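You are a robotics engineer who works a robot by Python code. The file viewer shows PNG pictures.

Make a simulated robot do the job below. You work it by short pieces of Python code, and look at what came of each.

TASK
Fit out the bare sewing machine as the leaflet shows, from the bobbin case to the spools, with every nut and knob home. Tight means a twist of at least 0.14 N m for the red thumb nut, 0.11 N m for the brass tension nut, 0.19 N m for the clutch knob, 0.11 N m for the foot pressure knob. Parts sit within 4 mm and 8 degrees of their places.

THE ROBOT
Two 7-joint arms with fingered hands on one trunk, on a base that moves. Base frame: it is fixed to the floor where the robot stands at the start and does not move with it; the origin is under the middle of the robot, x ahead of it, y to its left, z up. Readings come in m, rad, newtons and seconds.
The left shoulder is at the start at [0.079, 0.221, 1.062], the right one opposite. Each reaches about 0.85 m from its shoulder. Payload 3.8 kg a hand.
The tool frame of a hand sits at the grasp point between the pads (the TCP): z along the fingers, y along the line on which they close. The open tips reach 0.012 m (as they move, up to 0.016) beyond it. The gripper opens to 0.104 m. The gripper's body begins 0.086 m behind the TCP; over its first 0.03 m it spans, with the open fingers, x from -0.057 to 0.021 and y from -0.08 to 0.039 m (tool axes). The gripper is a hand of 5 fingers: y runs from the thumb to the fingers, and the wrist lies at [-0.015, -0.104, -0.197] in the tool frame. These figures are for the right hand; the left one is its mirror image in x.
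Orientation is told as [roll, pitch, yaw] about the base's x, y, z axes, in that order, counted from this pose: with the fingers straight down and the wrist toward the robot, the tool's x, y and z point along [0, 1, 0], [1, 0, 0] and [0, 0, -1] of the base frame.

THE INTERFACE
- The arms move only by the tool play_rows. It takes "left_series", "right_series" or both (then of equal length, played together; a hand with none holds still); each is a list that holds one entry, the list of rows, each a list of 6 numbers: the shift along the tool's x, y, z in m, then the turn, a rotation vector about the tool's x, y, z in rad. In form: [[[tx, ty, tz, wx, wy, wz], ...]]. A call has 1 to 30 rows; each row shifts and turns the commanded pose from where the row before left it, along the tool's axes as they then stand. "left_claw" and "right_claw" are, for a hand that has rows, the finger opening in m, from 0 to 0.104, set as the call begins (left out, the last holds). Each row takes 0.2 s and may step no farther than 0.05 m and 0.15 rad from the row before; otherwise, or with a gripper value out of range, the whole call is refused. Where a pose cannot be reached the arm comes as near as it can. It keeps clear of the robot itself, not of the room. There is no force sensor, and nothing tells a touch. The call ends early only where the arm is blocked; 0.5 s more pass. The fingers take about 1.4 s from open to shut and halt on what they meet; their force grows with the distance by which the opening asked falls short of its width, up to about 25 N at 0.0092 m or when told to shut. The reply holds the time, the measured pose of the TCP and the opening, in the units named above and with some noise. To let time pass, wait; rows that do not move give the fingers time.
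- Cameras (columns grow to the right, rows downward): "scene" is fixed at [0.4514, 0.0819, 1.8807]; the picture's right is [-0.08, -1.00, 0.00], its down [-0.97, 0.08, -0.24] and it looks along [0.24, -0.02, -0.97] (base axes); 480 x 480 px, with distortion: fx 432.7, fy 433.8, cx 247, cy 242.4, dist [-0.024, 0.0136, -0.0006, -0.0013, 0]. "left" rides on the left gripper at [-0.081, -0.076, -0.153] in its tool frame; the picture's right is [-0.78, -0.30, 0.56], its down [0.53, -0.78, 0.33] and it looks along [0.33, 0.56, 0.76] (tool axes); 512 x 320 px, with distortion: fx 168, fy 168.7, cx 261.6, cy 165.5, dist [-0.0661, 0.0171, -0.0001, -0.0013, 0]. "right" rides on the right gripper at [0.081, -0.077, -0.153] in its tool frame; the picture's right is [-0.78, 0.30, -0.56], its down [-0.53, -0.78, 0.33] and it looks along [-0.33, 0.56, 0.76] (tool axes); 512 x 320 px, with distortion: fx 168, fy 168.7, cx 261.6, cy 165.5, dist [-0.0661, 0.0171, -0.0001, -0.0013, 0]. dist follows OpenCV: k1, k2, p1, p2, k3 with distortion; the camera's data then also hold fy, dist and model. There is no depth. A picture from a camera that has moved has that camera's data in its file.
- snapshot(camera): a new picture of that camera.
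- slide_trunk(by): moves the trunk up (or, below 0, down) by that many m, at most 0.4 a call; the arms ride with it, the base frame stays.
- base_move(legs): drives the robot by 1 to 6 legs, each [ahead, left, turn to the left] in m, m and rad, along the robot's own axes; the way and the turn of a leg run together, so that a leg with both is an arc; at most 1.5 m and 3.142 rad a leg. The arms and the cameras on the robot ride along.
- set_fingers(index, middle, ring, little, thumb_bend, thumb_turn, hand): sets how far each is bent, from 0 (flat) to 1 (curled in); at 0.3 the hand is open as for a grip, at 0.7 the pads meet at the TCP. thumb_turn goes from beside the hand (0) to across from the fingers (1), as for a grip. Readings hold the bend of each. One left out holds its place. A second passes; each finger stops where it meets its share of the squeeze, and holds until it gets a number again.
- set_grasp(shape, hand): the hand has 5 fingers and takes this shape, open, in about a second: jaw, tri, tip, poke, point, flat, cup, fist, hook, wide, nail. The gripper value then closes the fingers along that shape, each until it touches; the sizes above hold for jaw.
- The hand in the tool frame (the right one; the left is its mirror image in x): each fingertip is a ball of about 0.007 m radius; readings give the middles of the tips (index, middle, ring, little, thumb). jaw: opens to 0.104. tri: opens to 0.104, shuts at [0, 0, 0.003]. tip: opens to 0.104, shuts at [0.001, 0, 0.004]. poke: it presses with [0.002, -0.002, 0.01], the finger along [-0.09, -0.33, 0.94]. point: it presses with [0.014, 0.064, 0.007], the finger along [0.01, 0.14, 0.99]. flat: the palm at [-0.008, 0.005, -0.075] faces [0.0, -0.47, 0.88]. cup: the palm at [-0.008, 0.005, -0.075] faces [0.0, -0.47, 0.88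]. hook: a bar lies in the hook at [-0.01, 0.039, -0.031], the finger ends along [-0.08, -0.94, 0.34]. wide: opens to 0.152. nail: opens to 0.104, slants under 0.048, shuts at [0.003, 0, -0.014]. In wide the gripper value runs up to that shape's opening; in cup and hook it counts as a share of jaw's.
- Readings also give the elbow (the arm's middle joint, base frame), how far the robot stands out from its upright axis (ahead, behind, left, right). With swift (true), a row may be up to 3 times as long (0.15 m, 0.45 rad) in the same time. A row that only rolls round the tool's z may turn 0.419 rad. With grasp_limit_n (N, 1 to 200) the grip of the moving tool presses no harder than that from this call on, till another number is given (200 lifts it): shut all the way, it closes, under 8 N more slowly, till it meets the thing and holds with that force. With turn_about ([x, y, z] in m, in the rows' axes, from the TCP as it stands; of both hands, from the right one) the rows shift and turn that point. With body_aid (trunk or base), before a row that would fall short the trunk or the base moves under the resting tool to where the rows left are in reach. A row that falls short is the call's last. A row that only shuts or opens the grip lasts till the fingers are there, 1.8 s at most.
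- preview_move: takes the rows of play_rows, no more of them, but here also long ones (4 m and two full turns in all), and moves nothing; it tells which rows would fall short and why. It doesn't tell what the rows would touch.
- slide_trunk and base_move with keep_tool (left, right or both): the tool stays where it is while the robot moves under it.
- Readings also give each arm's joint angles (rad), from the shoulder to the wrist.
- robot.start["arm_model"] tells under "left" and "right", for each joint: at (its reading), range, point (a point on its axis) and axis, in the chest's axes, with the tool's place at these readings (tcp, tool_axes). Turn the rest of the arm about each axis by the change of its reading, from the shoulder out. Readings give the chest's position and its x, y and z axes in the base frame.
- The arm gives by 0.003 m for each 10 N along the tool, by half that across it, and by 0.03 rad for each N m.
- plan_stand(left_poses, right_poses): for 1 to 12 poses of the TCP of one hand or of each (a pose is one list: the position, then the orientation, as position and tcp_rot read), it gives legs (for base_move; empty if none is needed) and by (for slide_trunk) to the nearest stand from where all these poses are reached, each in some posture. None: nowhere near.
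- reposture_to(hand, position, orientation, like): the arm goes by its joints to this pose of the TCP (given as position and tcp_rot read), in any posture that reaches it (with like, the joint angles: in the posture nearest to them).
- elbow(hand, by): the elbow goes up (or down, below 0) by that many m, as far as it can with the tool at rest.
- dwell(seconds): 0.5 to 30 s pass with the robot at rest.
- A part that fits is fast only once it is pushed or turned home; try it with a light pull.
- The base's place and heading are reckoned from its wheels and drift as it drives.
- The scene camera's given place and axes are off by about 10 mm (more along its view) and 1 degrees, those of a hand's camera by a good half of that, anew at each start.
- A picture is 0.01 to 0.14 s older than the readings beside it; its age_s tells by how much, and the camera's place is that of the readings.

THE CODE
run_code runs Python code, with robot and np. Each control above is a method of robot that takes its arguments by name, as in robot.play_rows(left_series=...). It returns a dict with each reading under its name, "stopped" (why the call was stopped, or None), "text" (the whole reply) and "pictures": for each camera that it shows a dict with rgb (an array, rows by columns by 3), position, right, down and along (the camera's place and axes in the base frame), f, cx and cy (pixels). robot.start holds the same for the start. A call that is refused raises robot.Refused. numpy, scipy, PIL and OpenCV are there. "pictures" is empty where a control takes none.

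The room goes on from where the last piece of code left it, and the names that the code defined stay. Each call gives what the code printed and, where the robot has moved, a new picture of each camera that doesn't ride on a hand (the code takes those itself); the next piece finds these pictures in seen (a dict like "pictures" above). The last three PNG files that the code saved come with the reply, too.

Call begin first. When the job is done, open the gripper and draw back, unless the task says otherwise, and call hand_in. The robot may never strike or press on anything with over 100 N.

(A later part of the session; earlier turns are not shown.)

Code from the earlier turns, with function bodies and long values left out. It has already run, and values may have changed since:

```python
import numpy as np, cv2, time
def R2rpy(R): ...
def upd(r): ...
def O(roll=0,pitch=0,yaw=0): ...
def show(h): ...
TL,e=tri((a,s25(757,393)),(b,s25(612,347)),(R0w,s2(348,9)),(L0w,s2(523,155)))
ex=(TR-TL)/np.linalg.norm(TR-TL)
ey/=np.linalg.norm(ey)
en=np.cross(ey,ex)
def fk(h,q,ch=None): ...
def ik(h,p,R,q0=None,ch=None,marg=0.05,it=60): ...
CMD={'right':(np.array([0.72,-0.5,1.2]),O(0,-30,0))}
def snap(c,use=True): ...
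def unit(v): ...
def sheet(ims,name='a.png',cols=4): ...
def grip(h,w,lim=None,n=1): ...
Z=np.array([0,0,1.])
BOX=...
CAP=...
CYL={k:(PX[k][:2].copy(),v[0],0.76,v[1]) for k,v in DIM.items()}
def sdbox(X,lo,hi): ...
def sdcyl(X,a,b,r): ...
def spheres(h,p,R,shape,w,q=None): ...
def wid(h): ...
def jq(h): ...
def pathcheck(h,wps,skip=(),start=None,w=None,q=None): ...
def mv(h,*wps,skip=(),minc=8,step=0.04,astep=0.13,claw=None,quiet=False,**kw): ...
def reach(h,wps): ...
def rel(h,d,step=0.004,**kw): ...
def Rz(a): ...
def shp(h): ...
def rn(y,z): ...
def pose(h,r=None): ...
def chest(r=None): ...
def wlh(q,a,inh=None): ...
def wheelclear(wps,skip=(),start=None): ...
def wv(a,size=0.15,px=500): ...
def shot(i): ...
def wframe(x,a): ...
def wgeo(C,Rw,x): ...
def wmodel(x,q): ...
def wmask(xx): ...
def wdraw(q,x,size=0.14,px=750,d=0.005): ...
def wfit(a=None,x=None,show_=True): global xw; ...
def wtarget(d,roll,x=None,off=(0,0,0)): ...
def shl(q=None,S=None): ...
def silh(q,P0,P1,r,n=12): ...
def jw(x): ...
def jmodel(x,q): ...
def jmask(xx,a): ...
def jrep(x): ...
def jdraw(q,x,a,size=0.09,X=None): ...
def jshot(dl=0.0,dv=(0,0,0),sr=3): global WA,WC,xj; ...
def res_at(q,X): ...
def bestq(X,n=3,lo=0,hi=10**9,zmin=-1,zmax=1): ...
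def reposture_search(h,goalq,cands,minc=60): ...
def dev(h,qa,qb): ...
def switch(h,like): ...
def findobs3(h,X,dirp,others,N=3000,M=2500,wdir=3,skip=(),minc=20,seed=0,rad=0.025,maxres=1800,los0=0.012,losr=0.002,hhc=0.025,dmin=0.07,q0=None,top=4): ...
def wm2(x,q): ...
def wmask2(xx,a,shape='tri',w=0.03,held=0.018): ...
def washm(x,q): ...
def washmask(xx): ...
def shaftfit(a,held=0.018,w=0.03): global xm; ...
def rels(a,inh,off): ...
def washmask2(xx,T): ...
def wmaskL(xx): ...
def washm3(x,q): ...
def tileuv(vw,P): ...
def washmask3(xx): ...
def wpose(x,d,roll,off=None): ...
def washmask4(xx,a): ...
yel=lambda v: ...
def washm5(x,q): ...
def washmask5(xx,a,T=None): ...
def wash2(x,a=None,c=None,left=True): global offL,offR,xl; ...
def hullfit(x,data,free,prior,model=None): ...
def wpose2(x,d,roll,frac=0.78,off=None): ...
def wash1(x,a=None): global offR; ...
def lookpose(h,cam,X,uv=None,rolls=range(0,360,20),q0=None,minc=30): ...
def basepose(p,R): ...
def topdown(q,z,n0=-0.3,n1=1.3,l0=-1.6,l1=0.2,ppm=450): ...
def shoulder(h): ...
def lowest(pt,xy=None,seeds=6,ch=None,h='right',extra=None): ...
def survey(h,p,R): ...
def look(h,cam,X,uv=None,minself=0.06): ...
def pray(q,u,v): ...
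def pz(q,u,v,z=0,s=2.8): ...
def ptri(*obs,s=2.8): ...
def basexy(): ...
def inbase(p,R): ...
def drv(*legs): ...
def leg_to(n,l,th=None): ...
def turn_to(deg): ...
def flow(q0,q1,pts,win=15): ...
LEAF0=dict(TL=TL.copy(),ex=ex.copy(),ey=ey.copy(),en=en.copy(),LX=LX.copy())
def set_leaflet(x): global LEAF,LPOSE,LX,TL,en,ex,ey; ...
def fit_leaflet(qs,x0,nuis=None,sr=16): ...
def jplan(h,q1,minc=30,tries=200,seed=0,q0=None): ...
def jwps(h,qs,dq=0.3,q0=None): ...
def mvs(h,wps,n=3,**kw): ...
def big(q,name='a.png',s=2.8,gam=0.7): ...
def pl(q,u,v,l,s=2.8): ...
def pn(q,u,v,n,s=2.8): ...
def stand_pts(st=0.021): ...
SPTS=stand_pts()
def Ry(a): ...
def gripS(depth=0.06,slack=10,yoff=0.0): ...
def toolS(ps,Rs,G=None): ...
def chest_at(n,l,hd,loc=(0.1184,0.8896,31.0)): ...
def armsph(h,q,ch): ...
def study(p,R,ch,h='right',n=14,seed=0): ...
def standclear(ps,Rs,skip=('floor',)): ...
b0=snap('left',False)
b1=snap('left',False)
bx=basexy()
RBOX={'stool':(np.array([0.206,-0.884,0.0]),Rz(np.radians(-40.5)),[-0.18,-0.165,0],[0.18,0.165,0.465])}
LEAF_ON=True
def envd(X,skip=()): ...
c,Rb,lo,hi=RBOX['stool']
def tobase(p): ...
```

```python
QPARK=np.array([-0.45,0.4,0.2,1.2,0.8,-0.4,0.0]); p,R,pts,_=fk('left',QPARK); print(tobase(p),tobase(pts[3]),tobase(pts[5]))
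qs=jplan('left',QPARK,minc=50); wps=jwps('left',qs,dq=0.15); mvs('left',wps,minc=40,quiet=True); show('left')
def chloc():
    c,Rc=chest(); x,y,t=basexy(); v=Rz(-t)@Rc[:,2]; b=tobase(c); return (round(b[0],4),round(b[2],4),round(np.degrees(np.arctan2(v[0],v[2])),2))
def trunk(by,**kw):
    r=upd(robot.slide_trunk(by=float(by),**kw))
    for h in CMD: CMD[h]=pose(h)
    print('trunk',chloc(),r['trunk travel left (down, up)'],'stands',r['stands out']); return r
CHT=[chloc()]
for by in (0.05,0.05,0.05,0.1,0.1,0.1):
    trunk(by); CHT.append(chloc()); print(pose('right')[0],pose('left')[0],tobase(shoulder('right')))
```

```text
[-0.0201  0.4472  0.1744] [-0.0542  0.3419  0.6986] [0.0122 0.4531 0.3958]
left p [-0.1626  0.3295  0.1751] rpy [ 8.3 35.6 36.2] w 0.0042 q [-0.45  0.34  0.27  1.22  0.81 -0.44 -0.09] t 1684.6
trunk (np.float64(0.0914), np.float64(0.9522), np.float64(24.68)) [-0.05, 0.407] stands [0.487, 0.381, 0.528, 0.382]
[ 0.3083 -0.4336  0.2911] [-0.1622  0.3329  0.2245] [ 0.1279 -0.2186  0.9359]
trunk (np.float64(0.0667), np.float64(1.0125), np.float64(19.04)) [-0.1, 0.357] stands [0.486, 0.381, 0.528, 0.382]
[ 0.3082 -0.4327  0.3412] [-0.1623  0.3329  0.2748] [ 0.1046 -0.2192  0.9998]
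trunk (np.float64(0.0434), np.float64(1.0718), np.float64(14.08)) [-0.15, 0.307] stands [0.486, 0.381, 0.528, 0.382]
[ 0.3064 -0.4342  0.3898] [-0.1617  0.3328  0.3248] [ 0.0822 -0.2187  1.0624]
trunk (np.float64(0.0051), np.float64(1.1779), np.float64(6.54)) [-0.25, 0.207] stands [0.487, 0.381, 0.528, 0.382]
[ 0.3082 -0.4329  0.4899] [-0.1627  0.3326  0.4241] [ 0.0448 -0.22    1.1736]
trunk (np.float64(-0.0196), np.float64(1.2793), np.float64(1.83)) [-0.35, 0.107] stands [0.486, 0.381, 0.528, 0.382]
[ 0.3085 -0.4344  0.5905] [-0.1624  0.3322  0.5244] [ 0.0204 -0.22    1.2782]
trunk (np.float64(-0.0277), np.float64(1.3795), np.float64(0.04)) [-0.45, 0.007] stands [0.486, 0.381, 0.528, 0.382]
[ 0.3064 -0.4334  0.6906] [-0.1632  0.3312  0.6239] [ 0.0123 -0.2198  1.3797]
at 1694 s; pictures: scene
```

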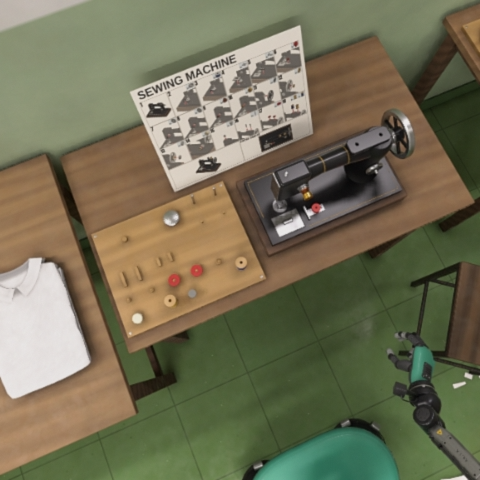

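```python
TLV=np.array([0,0.05,0.1,0.15,0.25,0.35,0.45]); CHA=np.array(CHT,float); print(CHA)
def chest_at(n,l,hd,tv=0.0):
    loc=[np.interp(tv,TLV,CHA[:,i]) for i in range(3)]; Rb=Rz(np.radians(hd)); return np.array([n,l,0])+Rb@[loc[0],0,loc[1]],Rb@Ry(np.radians(loc[2]))
def stand_from_leaf():
    x=unit(en*[1,1,0]); Rs=np.c_[x,np.cross(Z,x),Z]; mid=TL+ex*0.2115; ps=mid+ey*((mid[2]-0.76)/-ey[2]); return ps,Rs
PS0,RS0=stand_from_leaf(); print(PS0,np.degrees(np.arctan2(RS0[1,0],RS0[0,0])),np.linalg.norm(PS0-(TL+ex*0.2115)))
print(LEAF0['TL'],LEAF0['ex'],LEAF0['ey'])
for slack in (0,10):
  for depth in(0.06,0.0):
    p,R=toolS(PS0,RS0,gripS(depth,slack)); print('slack',slack,'depth',depth,p.round(3),np.degrees(R2rpy(R)).round(1))
    for b in [(0.33,-0.15,20,0.25),(0.33,-0.15,20,0.15),(0.33,-0.15,30,0.25),(0.33,-0.1,10,0.25)]:
        o=study(p,R,chest_at(*b),n=6); print('   ',b,len(o),o[0] if o else None)
```

```text
[[ 0.1208  0.886  31.17  ]
 [ 0.0914  0.9522 24.68  ]
 [ 0.0667  1.0125 19.04  ]
 [ 0.0434  1.0718 14.08  ]
 [ 0.0051  1.1779  6.54  ]
 [-0.0196  1.2793  1.83  ]
 [-0.0277  1.3795  0.04  ]]
[ 0.9208 -0.264   0.76  ] -178.79739820974922 0.2999338207052831
[ 1.058  -0.0508  1.0211] [ 0.0366 -0.9993 -0.0025] [-0.4952 -0.016  -0.8686]
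slack 0 depth 0.06 [ 1.043 -0.261  0.971] [ 0.  30.   1.2]
    (0.33, -0.15, 20, 0.25) 6 ((22, 'wall', 'little'), array([ 1.49,  0.5 , -0.84,  0.64,  0.91, -1.67,  0.32]), array([ 0.74, -0.37,  1.14]))
    (0.33, -0.15, 20, 0.15) 6 ((22, 'wall', 'little'), array([ 1.86,  0.68, -1.15,  0.88,  1.24, -1.83,  0.47]), array([ 0.77, -0.4 ,  1.08]))
    (0.33, -0.15, 30, 0.25) 6 ((22, 'wall', 'little'), array([ 1.28,  0.84, -0.68,  0.99,  0.96, -1.76,  0.43]), array([ 0.76, -0.4 ,  1.11]))
    (0.33, -0.1, 10, 0.25) 0 None
slack 0 depth 0.0 [ 1.073 -0.261  1.023] [ 0.  30.   1.2]
    (0.33, -0.15, 20, 0.25) 0 None
    (0.33, -0.15, 20, 0.15) 0 None
    (0.33, -0.15, 30, 0.25) 6 ((-8, 'wall', 'little'), array([ 1.55,  0.7 , -0.76,  0.63,  0.86, -1.76,  0.28]), array([ 0.77, -0.35,  1.16]))
    (0.33, -0.1, 10, 0.25) 0 None
slack 10 depth 0.06 [ 1.042 -0.261  0.971] [ 0.  20.   1.2]
    (0.33, -0.15, 20, 0.25) 6 ((34, 'wall', 'little'), array([ 1.33,  0.66, -0.78,  1.04,  0.87, -1.62,  0.48]), array([ 0.72, -0.41,  1.11]))
    (0.33, -0.15, 20, 0.15) 6 ((22, 'head', 'arm'), array([ 1.61, -0.2 ,  0.77,  1.19, -0.9 , -1.88, -0.35]), array([ 0.74, -0.19,  1.02]))
    (0.33, -0.15, 30, 0.25) 6 ((34, 'wall', 'little'), array([ 1.12,  0.95, -0.6 ,  1.27,  0.93, -1.66,  0.55]), array([ 0.74, -0.43,  1.1 ]))
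    (0.33, -0.1, 10, 0.25) 5 ((34, 'wall', 'little'), array([ 1.47,  0.43, -0.88,  0.73,  0.89, -1.52,  0.31]), array([ 0.7 , -0.36,  1.13]))
slack 10 depth 0.0 [ 1.072 -0.261  1.023] [ 0.  20.   1.2]
    (0.33, -0.15, 20, 0.25) 5 ((4, 'wall', 'little'), array([ 1.54,  0.52, -0.82,  0.71,  0.84, -1.61,  0.34]), array([ 0.74, -0.37,  1.16]))
    (0.33, -0.15, 20, 0.15) 6 ((4, 'wall', 'little'), array([ 1.81,  0.57, -0.74,  0.84,  0.82, -1.87,  0.36]), array([ 0.77, -0.37,  1.08]))
    (0.33, -0.15, 30, 0.25) 6 ((4, 'wall', 'little'), array([ 1.35,  0.85, -0.66,  1.03,  0.88, -1.71,  0.43]), array([ 0.76, -0.4 ,  1.13]))
    (0.33, -0.1, 10, 0.25) 0 None
at 1694 s; pictures: none, as the robot has not moved
```

```python
GS=gripS(0.07,10)
B1=(0.295,-0.40,-15)
seq=[('end',(0.665,-0.765,0.001),108,B1,0),('mid',(0.66,-0.82,0.001),100,B1,0),('start',(0.665,-0.835,0.001),92,B1,0),('up.15',(0.675,-0.835,0.15),90,B1,0),('up.3',(0.68,-0.83,0.3),90,B1,0),('tr.1',(0.68,-0.83,0.4),90,B1,0.1),('tr.2',(0.68,-0.83,0.5),90,B1,0.2),('back',(0.5,-0.83,0.5),90,B1,0.2),('back2',(0.32,-0.84,0.5),90,B1,0.2)]
q=np.array([0.88,0.67,-0.85,0.96,0.55,-0.83,1.4]); QS={}
for name,ps,yaw,b,tv in seq:
    Rs=Rz(np.radians(yaw)); p,R=toolS(ps,Rs); ch=chest_at(*b,tv); q,e=ik('right',p,R,q,ch,marg=0.1); QS[name]=q
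    X,a,N,pts=armsph('right',q,ch); D=envd(X,('leaf',)); c=sorted((round(float((d-a).min())*1e3),k_,N[(d-a).argmin()]) for k_,d in D.items())[:2]
    print(name,p.round(3),q.round(2),round(e,4),'elb',pts[3].round(2),c,standclear(ps,Rs)[:2])
```

```text
end [ 0.701 -0.876  0.203] [ 0.82  0.67 -0.87  1.07  0.47 -0.87  1.52] 0.0 elb [ 0.43 -0.83  0.64] [(30, 'legFR', 'arm'), (59, 'apron', 'arm')] [(3.1, 'legFR'), (17.3, 'railR')]
mid [ 0.68  -0.934  0.203] [ 0.82  0.71 -0.81  0.96  0.57 -0.82  1.49] 0.0001 elb [ 0.42 -0.84  0.65] [(68, 'legFR', 'arm'), (74, 'stool', 'arm')] [(5.2, 'stool'), (49.7, 'legFR')]
start [ 0.669 -0.951  0.203] [ 0.81  0.72 -0.78  0.94  0.59 -0.84  1.58] 0.0 elb [ 0.42 -0.85  0.65] [(65, 'legR2', 'little'), (71, 'stool', 'arm')] [(5.6, 'stool'), (54.4, 'legR2')]
up.15 [ 0.675 -0.951  0.352] [ 0.69  1.1  -0.65  1.57  0.73 -1.18  1.75] 0.0 elb [ 0.37 -0.91  0.72] [(67, 'legR2', 'little'), (97, 'table', 'arm')] [(13.5, 'stool'), (58.0, 'legR2')]
up.3 [ 0.68  -0.946  0.502] [ 0.7   1.4  -0.48  1.91  1.   -1.39  1.8 ] 0.0 elb [ 0.35 -0.94  0.81] [(58, 'table', 'wrist'), (69, 'apronR', 'little')] [(18.9, 'stool'), (55.0, 'legFR')]
tr.1 [ 0.68  -0.946  0.602] [ 0.71  1.15 -0.6   1.67  0.86 -1.45  1.68] 0.0 elb [ 0.34 -0.91  0.88] [(41, 'tableR', 'little'), (69, 'apronR', 'little')] [(18.9, 'stool'), (55.0, 'legFR')]
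tr.2 [ 0.68  -0.946  0.702] [ 0.71  1.   -0.7   1.45  0.8  -1.44  1.6 ] 0.0 elb [ 0.34 -0.89  0.98] [(41, 'tableR', 'little'), (79, 'apronR', 'little')] [(40.7, 'stool'), (55.0, 'legFR')]
back [ 0.5   -0.946  0.702] [ 0.08  1.77 -0.65  1.97  1.06 -0.88  1.96] 0.0 elb [ 0.25 -0.92  1.15] [(44, 'tableR', 'index'), (91, 'legR2', 'index')] [(35.0, 'stool'), (55.0, 'legFR')]
back2 [ 0.32  -0.956  0.702] [ 0.23  2.11 -1.34  2.13  0.57 -0.36  2.39] 0.0 elb [ 0.23 -0.89  1.24] [(141, 'tableR', 'cam'), (212, 'table', 'cam')] [(35.0, 'stool'), (60.2, 'legR2')]
at 1694 s; pictures: none, as the robot has not moved
```

```python
upd(robot.set_grasp(shape='jaw',hand='right')); grip('right',0.004)
trunk(-0.25)
def carry(ps,yaw,b):
    p,R=toolS(ps,Rz(np.radians(yaw))); Rb=Rz(np.radians(b[2])); return inbase(Rb.T@(p-[b[0],b[1],0]),Rb.T@R)
pc,Rc=carry((0.32,-0.84,0.52),90,B1); print(pc,np.degrees(R2rpy(Rc)))
o=study(pc,Rc,chest(),n=10)
for t in o: print(t)
show('right')
wps=[((0.3,-0.5,0.72),O(0,0,-60)),(pc,Rc)]; print(pathcheck('right',wps),reach('right',wps))
```

```text
trunk (np.float64(0.0206), np.float64(1.1267), np.float64(9.87)) [-0.2, 0.257] stands [0.476, 0.381, 0.528, 0.382]
[ 0.016  -0.6465  0.7225] [ -0.      20.     -75.4868]
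((468, 'table', 'cam'), array([-1.07,  0.57,  0.91,  2.16,  0.8 , -1.22,  1.12]), array([-0.3 , -0.51,  1.03]))
((468, 'table', 'cam'), array([ 0.12,  2.18, -1.27,  2.16,  0.56, -0.31,  2.46]), array([-0.08, -0.59,  1.26]))
((468, 'table', 'cam'), array([-0.2 ,  0.  ,  1.11,  2.16,  0.25, -1.69,  0.35]), array([-0.18, -0.36,  0.84]))
((468, 'table', 'cam'), array([ 0.41, -0.19,  1.44,  2.16, -0.21, -1.7 , -0.23]), array([-0.02, -0.31,  0.84]))
((468, 'table', 'cam'), array([-0.96,  0.5 ,  0.91,  2.16,  0.75, -1.29,  1.04]), array([-0.3 , -0.49,  1.  ]))
((468, 'table', 'cam'), array([-1.07,  0.58,  0.92,  2.16,  0.8 , -1.21,  1.13]), array([-0.3 , -0.51,  1.03]))
((468, 'table', 'cam'), array([ 0.63, -0.2 ,  1.58,  2.16,  2.78,  1.64,  2.73]), array([ 0.04, -0.31,  0.86]))
((468, 'table', 'cam'), array([ 0.35,  2.15, -1.41,  2.16,  0.75, -0.38,  2.18]), array([-0.11, -0.59,  1.25]))
((468, 'table', 'cam'), array([ 0.24,  2.17, -1.34,  2.16,  0.67, -0.34,  2.31]), array([-0.09, -0.59,  1.26]))
right p [ 0.3063 -0.4339  0.4424] rpy [ 30.3  -8.3 -60.4] w 0.0032 q [ 0.14  0.27 -0.37  0.92 -1.24 -0.53  2.69] t 1703.1
((157.9, 'stool', 'little'), (529.9, 'arm', 'arm'), 0.0) True
at 1703 s; pictures: scene
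```

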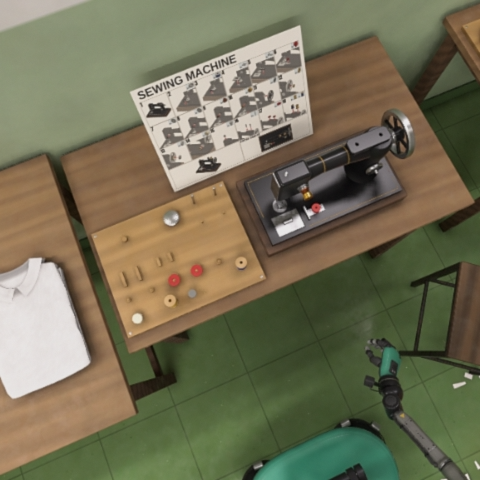

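```python
def st(h='right'):
    q=jq(h); X,a,N,pts=armsph(h,q,chest()); D=envd(X,('leaf',)); c=sorted((round(float((d-a).min())*1e3),k_,N[(d-a).argmin()]) for k_,d in D.items())[:2]
    print(pose(h)[0].round(3),np.degrees(R2rpy(pose(h)[1])).round(1),q.round(2),'elb',pts[3].round(2),c,chloc()[1])
mv('right',wps[0]); st(); mv('right',wps[1]); st()
```

```text
mv right (157.9, 'stool', 'little') (529.9, 'arm', 'arm')
[ 0.3   -0.499  0.719] [  0.5  -0.1 -59.8] [ 0.09  0.68 -0.13  1.99  0.02 -1.59  1.34] elb [-0.08 -0.51  0.89] [(231, 'table', 'index'), (251, 'apron', 'index')] 1.1254
mv right (243.6, 'table', 'index') (583.5, 'arm', 'arm')
[ 0.016 -0.647  0.719] [  0.3  19.9 -75.3] [-0.84  0.4   0.91  2.15  0.69 -1.36  0.94] elb [-0.3  -0.47  0.97] [(264, 'stool', 'index'), (470, 'table', 'cam')] 1.1274
at 1707 s; pictures: scene
```

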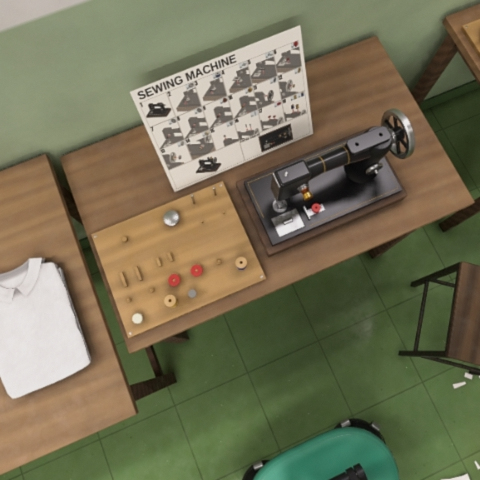

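```python
def basesph(n,l,hd):
    S=[(0.13,0.2,0.1),(0.13,-0.2,0.1),(-0.25,0,0.11),(0.04,0.08,0.18),(0.04,-0.08,0.18),(-0.07,0,0.19),(-0.17,0,0.15),(0.02,0,0.205)]; S=np.array(S)
    P=np.c_[S[:,:2],np.full(len(S),0.12)]@Rz(np.radians(hd)).T+[n,l,0]; return P,S[:,2]
def baseclear(n,l,hd):
    P,r=basesph(n,l,hd); D=envd(P,('floor','leaf')); return sorted((round(float((d-r).min())*1e3),k) for k,d in D.items())[:2]
def basego(n,l,hd=None,minc=25):
    x,y,t=basexy(); t=np.degrees(t); hd=t if hd is None else hd
    c=min([baseclear(x,y,t+(hd-t)*s)[0] for s in np.linspace(0,1,6)]+[baseclear(x+(n-x)*s,y+(l-y)*s,hd)[0] for s in np.linspace(0,1,12)]); print('base clr',c); assert c[0]>=minc
    if abs(hd-t)>0.3: drv(turn_to(hd))
    if np.hypot(n-x,l-y)>0.002: drv(leg_to(n,l))
print(baseclear(*B1))
basego(0.25,-0.24,0); basego(0.28,-0.33,-15); st(); st('left')
a=snap('right',False); big(a)
```

```text
[(26, 'stool'), (139, 'legFR')]
base clr (154, 'stool')
None [-0.148 -0.114  0.001]
None [ 0.256 -0.239 -0.007]
base clr (75, 'stool')
None [ 0.252 -0.236 -0.256]
None [ 0.279 -0.334 -0.262]
[ 0.303 -0.888  0.72 ] [  0.4  19.9 -89.8] [-0.84  0.41  0.91  2.15  0.69 -1.36  0.94] elb [ 0.04 -0.64  0.97] [(207, 'tableR', 'cam'), (210, 'table', 'cam')] 1.1274
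[0.373 0.104 0.375] [ 8.5 35.1 22. ] [-0.5   0.44  0.07  0.99  0.68 -0.46  0.13] elb [0.29 0.03 0.9 ] [(68, 'sideleg', 'little'), (124, 'side', 'arm')] 1.1274
at 1714 s; pictures: scene, a.png
```

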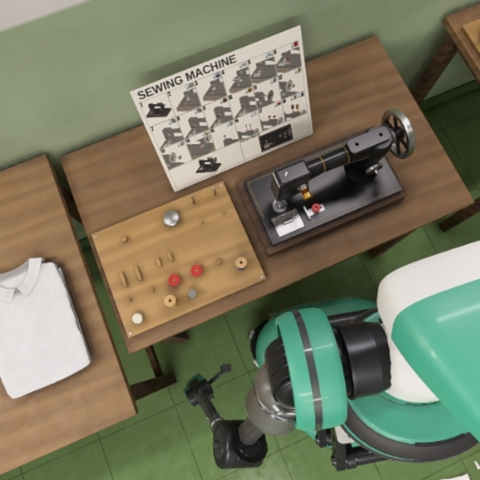

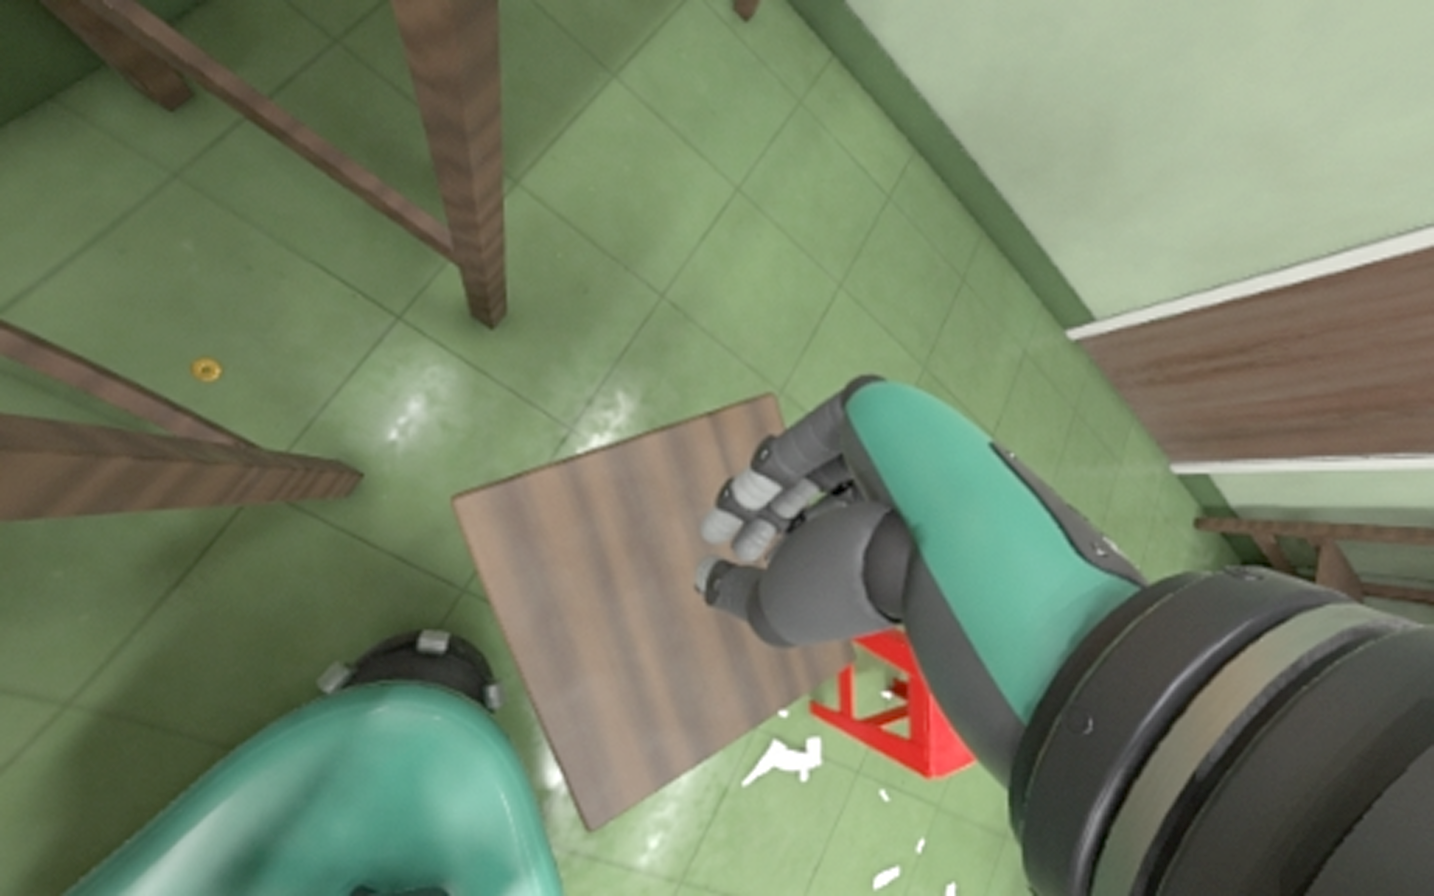

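```python
print('washer',pz(a,206,369,0.002),'legFR near-right corner',pz(a,364,476),'legR2',pz(a,492,329),pz(a,507,313),pz(a,473,317))
print('seat',[pz(a,u,v,0.455).round(3) for u,v in[(453,498),(591,831),(773,393)]])
print('wheel',pz(a,433,632,0.07),pz(a,500,695,0.07),pz(a,325,680,0.07), basexy())
HELD={}
def bodyclear(n,l,hd):
    x,y,t=basexy(); Rd=Rz(np.radians(hd)-t); f=lambda X:(X-[x,y,0])@Rd.T+[n,l,0]; out=baseclear(n,l,hd)[:1]
    for h in('left','right'):
        X,a_,N=spheres(h,*pose(h),shp(h),wid(h),jq(h)); D=envd(f(X),('floor',)); out.append(min((round(float((d-a_).min())*1e3),k+':'+h) for k,d in D.items()))
    if HELD:
        ps,Rs=standpose(); D=envd(f(ps+SPTS@Rs.T),('floor','leaf')); out.append(min((round(float(d.min())*1e3),k+':stand') for k,d in D.items()))
    return min(out)
def basego(n,l,hd=None,minc=25,turn_first=True):
    x,y,t=basexy(); t=np.degrees(t); hd=t if hd is None else hd
    if turn_first: S=[(x,y,t+(hd-t)*s) for s in np.linspace(0,1,6)]+[(x+(n-x)*s,y+(l-y)*s,hd) for s in np.linspace(0,1,14)]
    else: S=[(x+(n-x)*s,y+(l-y)*s,t) for s in np.linspace(0,1,14)]+[(n,l,t+(hd-t)*s) for s in np.linspace(0,1,6)]
    c=min(bodyclear(*s) for s in S); print('base clr',c); assert c[0]>=minc
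    if turn_first and abs(hd-t)>0.3: drv(turn_to(hd))
    if np.hypot(n-x,l-y)>0.002: drv(leg_to(n,l))
    if not turn_first and abs(hd-t)>0.3: drv(turn_to(hd))
```

```text
washer [ 0.8267 -0.7998  0.002 ] legFR near-right corner [ 0.5814 -0.7696  0.    ] legR2 [ 0.5592 -1.081   0.    ] [ 0.5556 -1.1201  0.    ] [ 0.5943 -1.0803 -0.    ]
seat [array([ 0.419, -0.838,  0.455]), array([ 0.169, -0.635,  0.455]), array([ 0.216, -1.086,  0.455])]
wheel [ 0.3679 -0.6238  0.07  ] [ 0.2321 -0.5773  0.07  ] [ 0.4556 -0.5106  0.07  ] (np.float64(0.27897404825726024), np.float64(-0.33376761144433187), np.float64(-0.2624959864249648))
at 1714 s; pictures: none, as the robot has not moved
```

```python
RBOX['stool']=(np.array([0.1925,-0.8605,0.0]),Rz(np.radians(-39.1)),[-0.164,-0.164,0],[0.164,0.164,0.462])
basego(0.295,-0.395,-15,minc=18)
for n in (0.42,0.52,0.6,0.68):
    mv('right',toolS((n,-0.83,0.51),Rz(np.pi/2)),quiet=True); st()
a=snap('right',False); big(a)
```

```text
base clr (25, 'stool')
STOPPED: stopped in leg 1: the robot was blocked (the scanner: something stands in the base's way); the commanded pose is now the measured one
stopped in leg 1: the robot was blocked (the scanner: something stands in the base's way); the commanded pose is now the measured one [ 0.289 -0.363 -0.26 ]
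[ 0.418 -0.945  0.712] [  0.1  20.  -89.9] [-0.55  0.68  0.67  1.99  0.63 -1.47  1.13] elb [ 0.12 -0.75  0.94] [(97, 'tableR', 'index'), (151, 'legR2', 'index')] 1.1257
[ 0.519 -0.946  0.713] [ -0.1  20.  -90. ] [-0.17  0.84  0.32  1.81  0.6  -1.55  1.27] elb [ 0.2  -0.8   0.93] [(45, 'tableR', 'index'), (87, 'legR2', 'index')] 1.1259
[ 0.599 -0.944  0.713] [  0.2  20.1 -89.9] [ 0.23  0.83  0.02  1.6   0.54 -1.58  1.3 ] elb [ 0.27 -0.81  0.92] [(43, 'tableR', 'little'), (82, 'legR2', 'little')] 1.1265
[ 0.68  -0.945  0.714] [  0.   20.  -89.7] [ 0.59  0.7  -0.19  1.31  0.44 -1.58  1.26] elb [ 0.36 -0.8   0.92] [(43, 'tableR', 'little'), (84, 'apronR', 'little')] 1.1265
at 1721 s; pictures: scene, a.png
```

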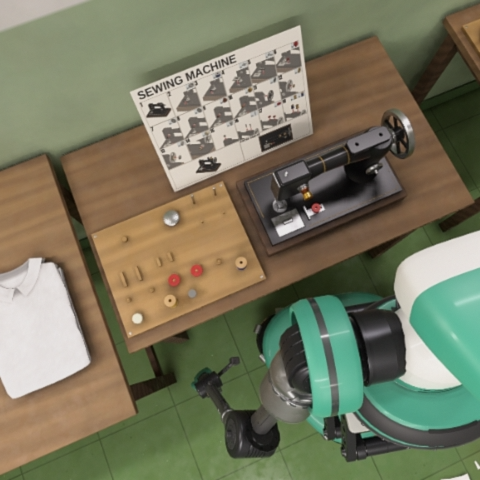

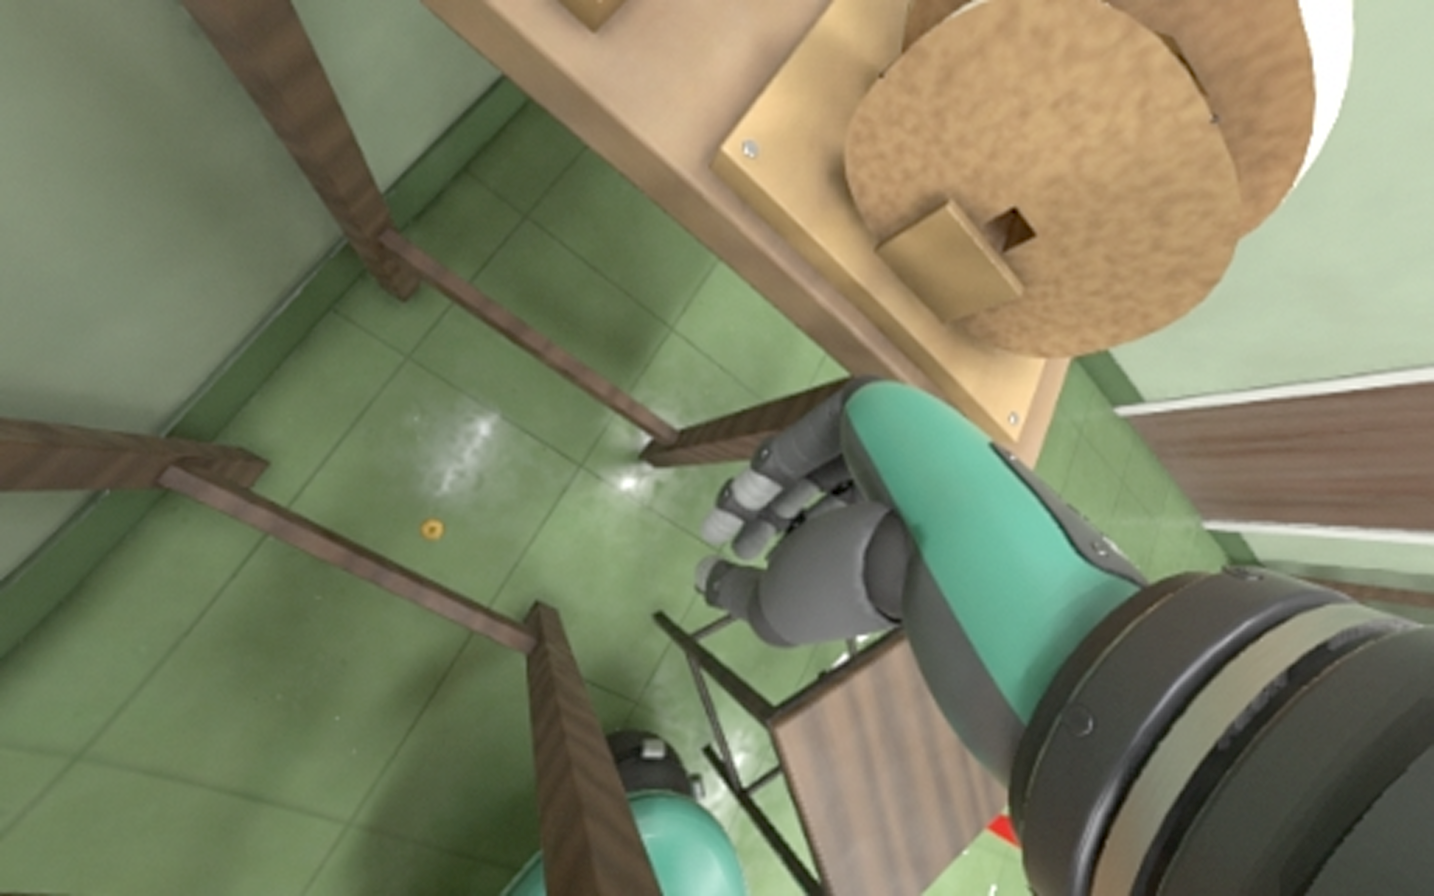

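```python
for z in (0.42,0.32):
    mv('right',toolS((0.68,-0.83,z),Rz(np.pi/2)),quiet=True); st()
trunk(-0.1); st(); st('left')
trunk(-0.05); st(); st('left')
b=snap('left',False); big(b,'b.png')
```

```text
[ 0.679 -0.945  0.622] [  0.1  20.2 -89.7] [ 0.6   0.6  -0.24  1.05  0.37 -1.34  1.24] elb [ 0.37 -0.78  0.91] [(42, 'tableR', 'little'), (70, 'apronR', 'little')] 1.1255
[ 0.678 -0.945  0.523] [  0.1  20.2 -89.7] [ 0.86  0.42 -0.34  0.34  0.32 -0.9   1.15] elb [ 0.45 -0.75  0.93] [(26, 'table', 'arm'), (70, 'apronR', 'little')] 1.1256
trunk (np.float64(0.0624), np.float64(1.0146), np.float64(18.8)) [-0.101, 0.356] stands [0.568, 0.366, 0.528, 0.535]
[ 0.679 -0.946  0.424] [ -0.1  20.  -89.9] [ 0.64  0.43  0.    0.93  0.14 -1.16  1.14] elb [ 0.4  -0.75  0.76] [(1, 'table', 'arm'), (35, 'apron', 'arm')] 1.0146
[0.383 0.074 0.276] [ 8.6 35.2 22. ] [-0.48  0.47  0.07  1.08  0.73 -0.4   0.15] elb [ 0.31 -0.    0.8 ] [(96, 'sideleg', 'little'), (138, 'legFL', 'palm')] 1.0146
trunk (np.float64(0.0888), np.float64(0.9536), np.float64(24.4)) [-0.051, 0.406] stands [0.568, 0.366, 0.528, 0.535]
[ 0.679 -0.946  0.374] [ -0.1  19.9 -89.8] [ 0.62  0.33  0.23  1.14  0.02 -1.25  1.03] elb [ 0.4  -0.73  0.67] [(28, 'apron', 'arm'), (28, 'legFR', 'arm')] 0.9536
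[0.383 0.073 0.226] [ 8.5 35.3 21.9] [-0.48  0.5   0.05  1.15  0.74 -0.36  0.19] elb [ 0.32 -0.    0.76] [(98, 'sideleg', 'little'), (128, 'table', 'arm')] 0.9536
at 1727 s; pictures: scene, b.png
```

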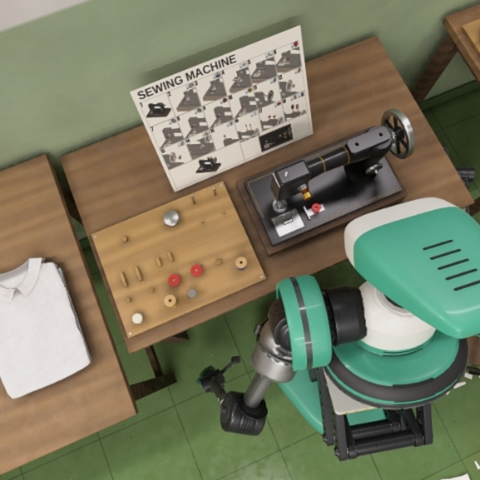

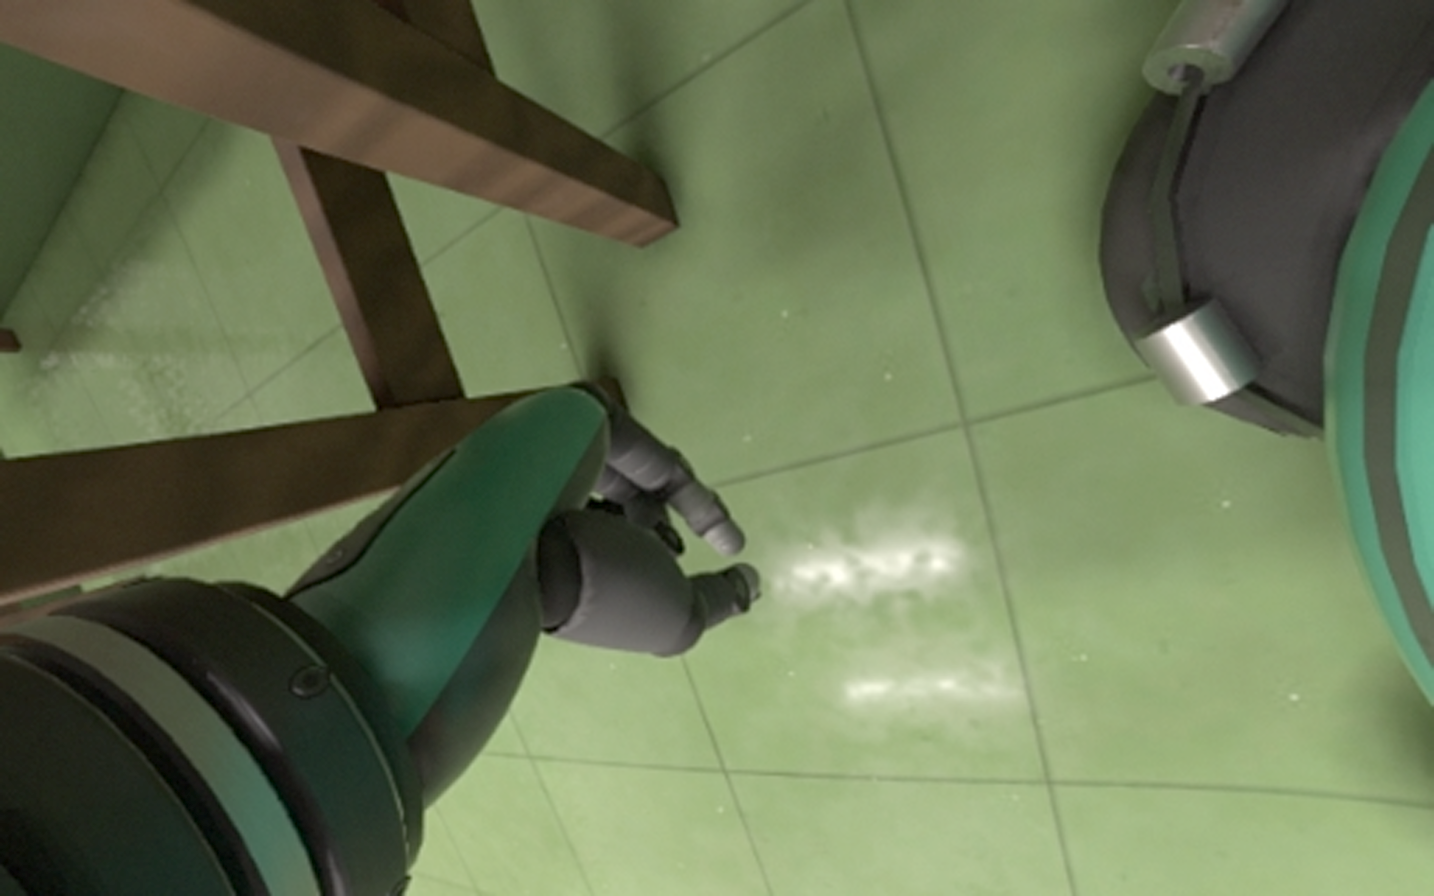

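```python
upd(robot.elbow(hand='right',by=0.05)); st()
trunk(-0.051); st()
for z in (0.08,0.04,0.01):
    mv('right',toolS((0.68,-0.835,z),Rz(np.pi/2)),quiet=True); st()
a=snap('right',False); big(a)
```

```text
[ 0.68  -0.946  0.373] [ -0.2  19.8 -90. ] [ 0.64  0.7  -0.34  1.14  0.47 -1.17  1.38] elb [ 0.38 -0.81  0.72] [(52, 'table', 'arm'), (62, 'apron', 'arm')] 0.9531
trunk (np.float64(0.1165), np.float64(0.8904), np.float64(30.81)) [0.0, 0.456] stands [0.568, 0.366, 0.528, 0.535]
[ 0.679 -0.947  0.323] [ -0.1  20.  -90. ] [ 0.58  0.55  0.02  1.32  0.27 -1.3   1.22] elb [ 0.38 -0.77  0.62] [(50, 'legFR', 'arm'), (53, 'apron', 'arm')] 0.8904
[ 0.679 -0.95   0.281] [ -0.2  20.1 -90.1] [ 0.64  0.51 -0.01  1.13  0.24 -1.17  1.2 ] elb [ 0.4  -0.77  0.62] [(47, 'legFR', 'arm'), (56, 'apron', 'arm')] 0.8891
[ 0.682 -0.951  0.242] [ -0.1  20.1 -89.9] [ 0.73  0.46 -0.04  0.92  0.21 -1.03  1.18] elb [ 0.42 -0.76  0.62] [(37, 'legFR', 'arm'), (53, 'apron', 'arm')] 0.8892
[ 0.68  -0.951  0.211] [ -0.1  20.1 -89.9] [ 0.83  0.43 -0.07  0.69  0.19 -0.9   1.16] elb [ 0.45 -0.76  0.62] [(26, 'legFR', 'arm'), (43, 'apron', 'arm')] 0.8892
at 1731 s; pictures: scene, a.png
```

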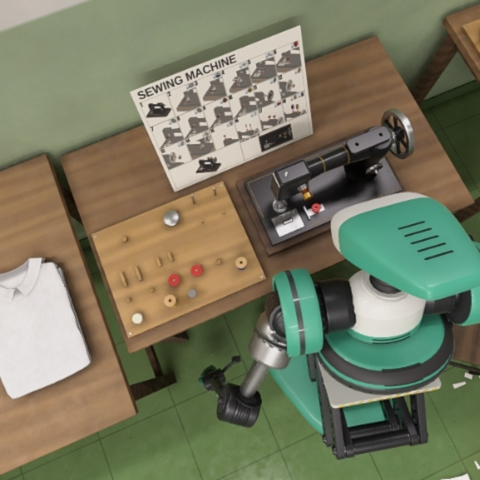

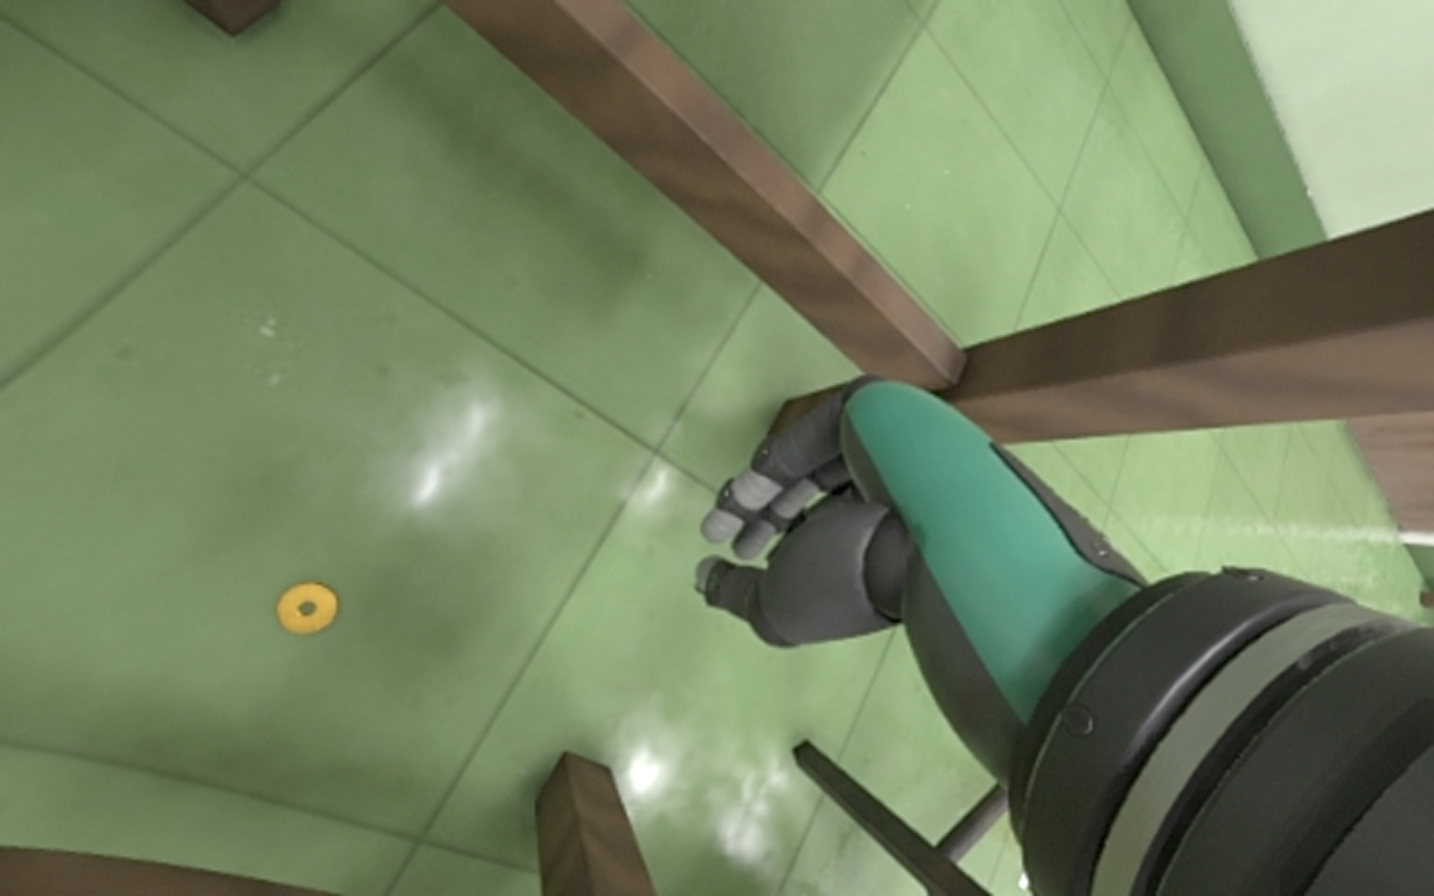

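```python
print('washer',pz(a,306,608,0.002),'leg',pz(a,568,752),pz(a,611,768),pz(a,536,806),'stool foot',pz(a,795,749))
upd(robot.elbow(hand='right',by=0.05)); st()
def predict(p,R,h='right'):
    q,e=ik(h,p,R,jq(h),marg=0.0); X,a,N,pts=armsph(h,q,chest()); D=envd(X,('leaf',)); return round(e,4),q.round(2),pts[3].round(2),sorted((round(float((d-a).min())*1e3),k_,N[(d-a).argmin()]) for k_,d in D.items())[:2]
for ps,yaw in [((0.675,-0.82,0.01),98),((0.67,-0.79,0.01),104),((0.665,-0.765,0.01),108),((0.66,-0.76,0.01),112)]:
    Rs=Rz(np.radians(yaw)); print(predict(*toolS(ps,Rs)),standclear(ps,Rs))
```

```text
washer [ 0.8268 -0.7994  0.002 ] leg [ 0.6198 -0.7729  0.    ] [ 0.5805 -0.7722 -0.    ] [ 0.6214 -0.7293  0.    ] stool foot [ 0.4155 -0.8397  0.    ]
[ 0.68  -0.95   0.211] [ -0.1  20.  -90.2] [ 1.06  0.71 -1.14  0.69  0.89 -0.74  1.52] elb [ 0.46 -0.81  0.67] [(51, 'legFR', 'arm'), (52, 'table', 'arm')] 0.8888
(np.float64(0.0), array([ 1.07,  0.71, -1.17,  0.73,  0.88, -0.71,  1.44]), array([ 0.46, -0.81,  0.67]), [(45, 'legFR', 'arm'), (47, 'apron', 'arm')]) [(44.2, 'stool'), (51.1, 'legFR'), (54.5, 'legR2')]
(np.float64(0.0), array([ 1.06,  0.74, -1.21,  0.86,  0.8 , -0.73,  1.49]), array([ 0.45, -0.82,  0.67]), [(34, 'legFR', 'arm'), (42, 'apron', 'arm')]) [(25.2, 'legFR'), (41.8, 'stool'), (47.1, 'railR')]
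(np.float64(0.0), array([ 1.05,  0.75, -1.24,  0.95,  0.74, -0.74,  1.54]), array([ 0.45, -0.82,  0.67]), [(23, 'legFR', 'arm'), (35, 'apron', 'arm')]) [(3.1, 'legFR'), (12.2, 'railR'), (41.1, 'stool')]
(np.float64(0.0), array([ 1.06,  0.75, -1.25,  0.97,  0.73, -0.73,  1.5 ]), array([ 0.45, -0.82,  0.67]), [(19, 'legFR', 'arm'), (33, 'apron', 'arm')]) [(-3.8, 'railR'), (0.8, 'legFR'), (40.8, 'stool')]
at 1733 s; pictures: scene
```

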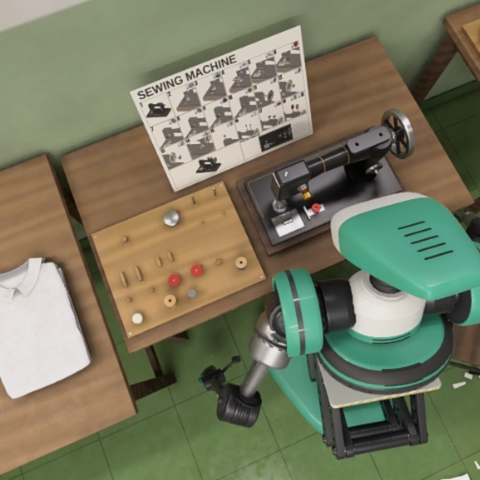

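```python
for ps,yaw in [((0.675,-0.82,0.01),98),((0.67,-0.79,0.01),104),((0.665,-0.772,0.01),108),((0.68,-0.835,0.01),90),((0.68,-0.835,0.12),90),((0.68,-0.83,0.22),90),((0.68,-0.83,0.31),90)]:
    g=toolS(ps,Rz(np.radians(yaw))); pr=predict(*g); assert pr[3][0][0]>12,pr
    mv('right',g,quiet=True,step=0.03); st()
```

```text
[ 0.691 -0.933  0.212] [ -0.3  20.1 -82.2] [ 1.06  0.71 -1.16  0.74  0.86 -0.72  1.46] elb [ 0.46 -0.81  0.67] [(44, 'legFR', 'arm'), (47, 'apron', 'arm')] 0.8888
[ 0.697 -0.901  0.21 ] [  0.   20.2 -75.7] [ 1.06  0.74 -1.22  0.86  0.81 -0.72  1.49] elb [ 0.45 -0.82  0.67] [(33, 'legFR', 'arm'), (41, 'apron', 'arm')] 0.8887
[ 0.701 -0.88   0.211] [  0.   20.2 -72.1] [ 1.05  0.74 -1.23  0.93  0.76 -0.74  1.51] elb [ 0.45 -0.82  0.67] [(25, 'legFR', 'arm'), (37, 'apron', 'arm')] 0.8887
[ 0.679 -0.951  0.211] [ -0.1  20.3 -89.8] [ 1.05  0.71 -1.12  0.69  0.89 -0.74  1.51] elb [ 0.46 -0.81  0.67] [(51, 'legFR', 'arm'), (54, 'apron', 'arm')] 0.8887
[ 0.68  -0.949  0.32 ] [ -0.1  19.9 -89.7] [ 1.04  1.09 -1.11  1.3   0.88 -0.98  1.72] elb [ 0.4  -0.88  0.74] [(70, 'legR2', 'little'), (79, 'table', 'arm')] 0.8892
[ 0.679 -0.945  0.421] [  0.1  19.9 -89.7] [ 1.12  1.31 -1.08  1.62  0.98 -1.15  1.76] elb [ 0.37 -0.9   0.79] [(61, 'table', 'arm'), (76, 'legR2', 'little')] 0.8893
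[ 0.68  -0.944  0.51 ] [  0.1  19.9 -89.7] [ 1.18  1.46 -0.98  1.79  1.1  -1.3   1.72] elb [ 0.35 -0.91  0.83] [(55, 'table', 'wrist'), (71, 'apronR', 'little')] 0.8893
at 1741 s; pictures: scene
```

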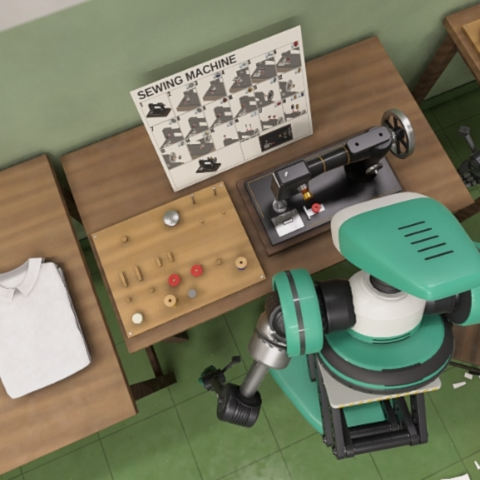

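```python
mv('right',toolS((0.68,-0.83,0.41),Rz(np.pi/2)),quiet=True); st()
trunk(0.1); st()
for n in (0.58,0.48): mv('right',toolS((n,-0.83,0.51),Rz(np.pi/2)),quiet=True); st()
basego(0.2,-0.24,0,turn_first=False,minc=20); st(); st('left')
```

```text
[ 0.679 -0.944  0.611] [ -0.1  19.9 -89.7] [ 1.28  1.55 -0.84  1.88  1.23 -1.5   1.66] elb [ 0.33 -0.91  0.86] [(43, 'tableR', 'little'), (71, 'apronR', 'little')] 0.8893
trunk (np.float64(0.065), np.float64(1.0098), np.float64(19.28)) [-0.1, 0.356] stands [0.568, 0.366, 0.528, 0.562]
[ 0.681 -0.945  0.709] [  0.2  20.1 -89.8] [ 0.89  1.25 -0.55  1.67  1.01 -1.62  1.56] elb [ 0.34 -0.89  0.92] [(42, 'tableR', 'little'), (81, 'apronR', 'little')] 1.0098
[ 0.578 -0.946  0.715] [  0.   20.2 -90.1] [ 0.64  1.84 -0.65  1.97  1.37 -1.18  1.68] elb [ 0.26 -0.88  1.06] [(41, 'tableR', 'little'), (81, 'legR2', 'mid')] 1.0095
[ 0.478 -0.945  0.716] [ -0.   20.2 -90. ] [ 0.72  2.21 -1.01  2.16  1.47 -0.82  1.62] elb [ 0.22 -0.83  1.15] [(53, 'tableR', 'index'), (108, 'legR2', 'index')] 1.0129
base clr (0, 'table:right')
Traceback (most recent call last):
  File "code373", line 4, in <module>
    basego(0.2,-0.24,0,turn_first=False,minc=20); st(); st('left')
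    ~~~~~~^^^^^^^^^^^^^^^^^^^^^^^^^^^^^^^^^^^^^^
  File "code367", line 16, in basego
    c=min(bodyclear(*s) for s in S); print('base clr',c); assert c[0]>=minc
                                                                 ^^^^^^^^^^
AssertionError
at 1746 s; pictures: scene
```

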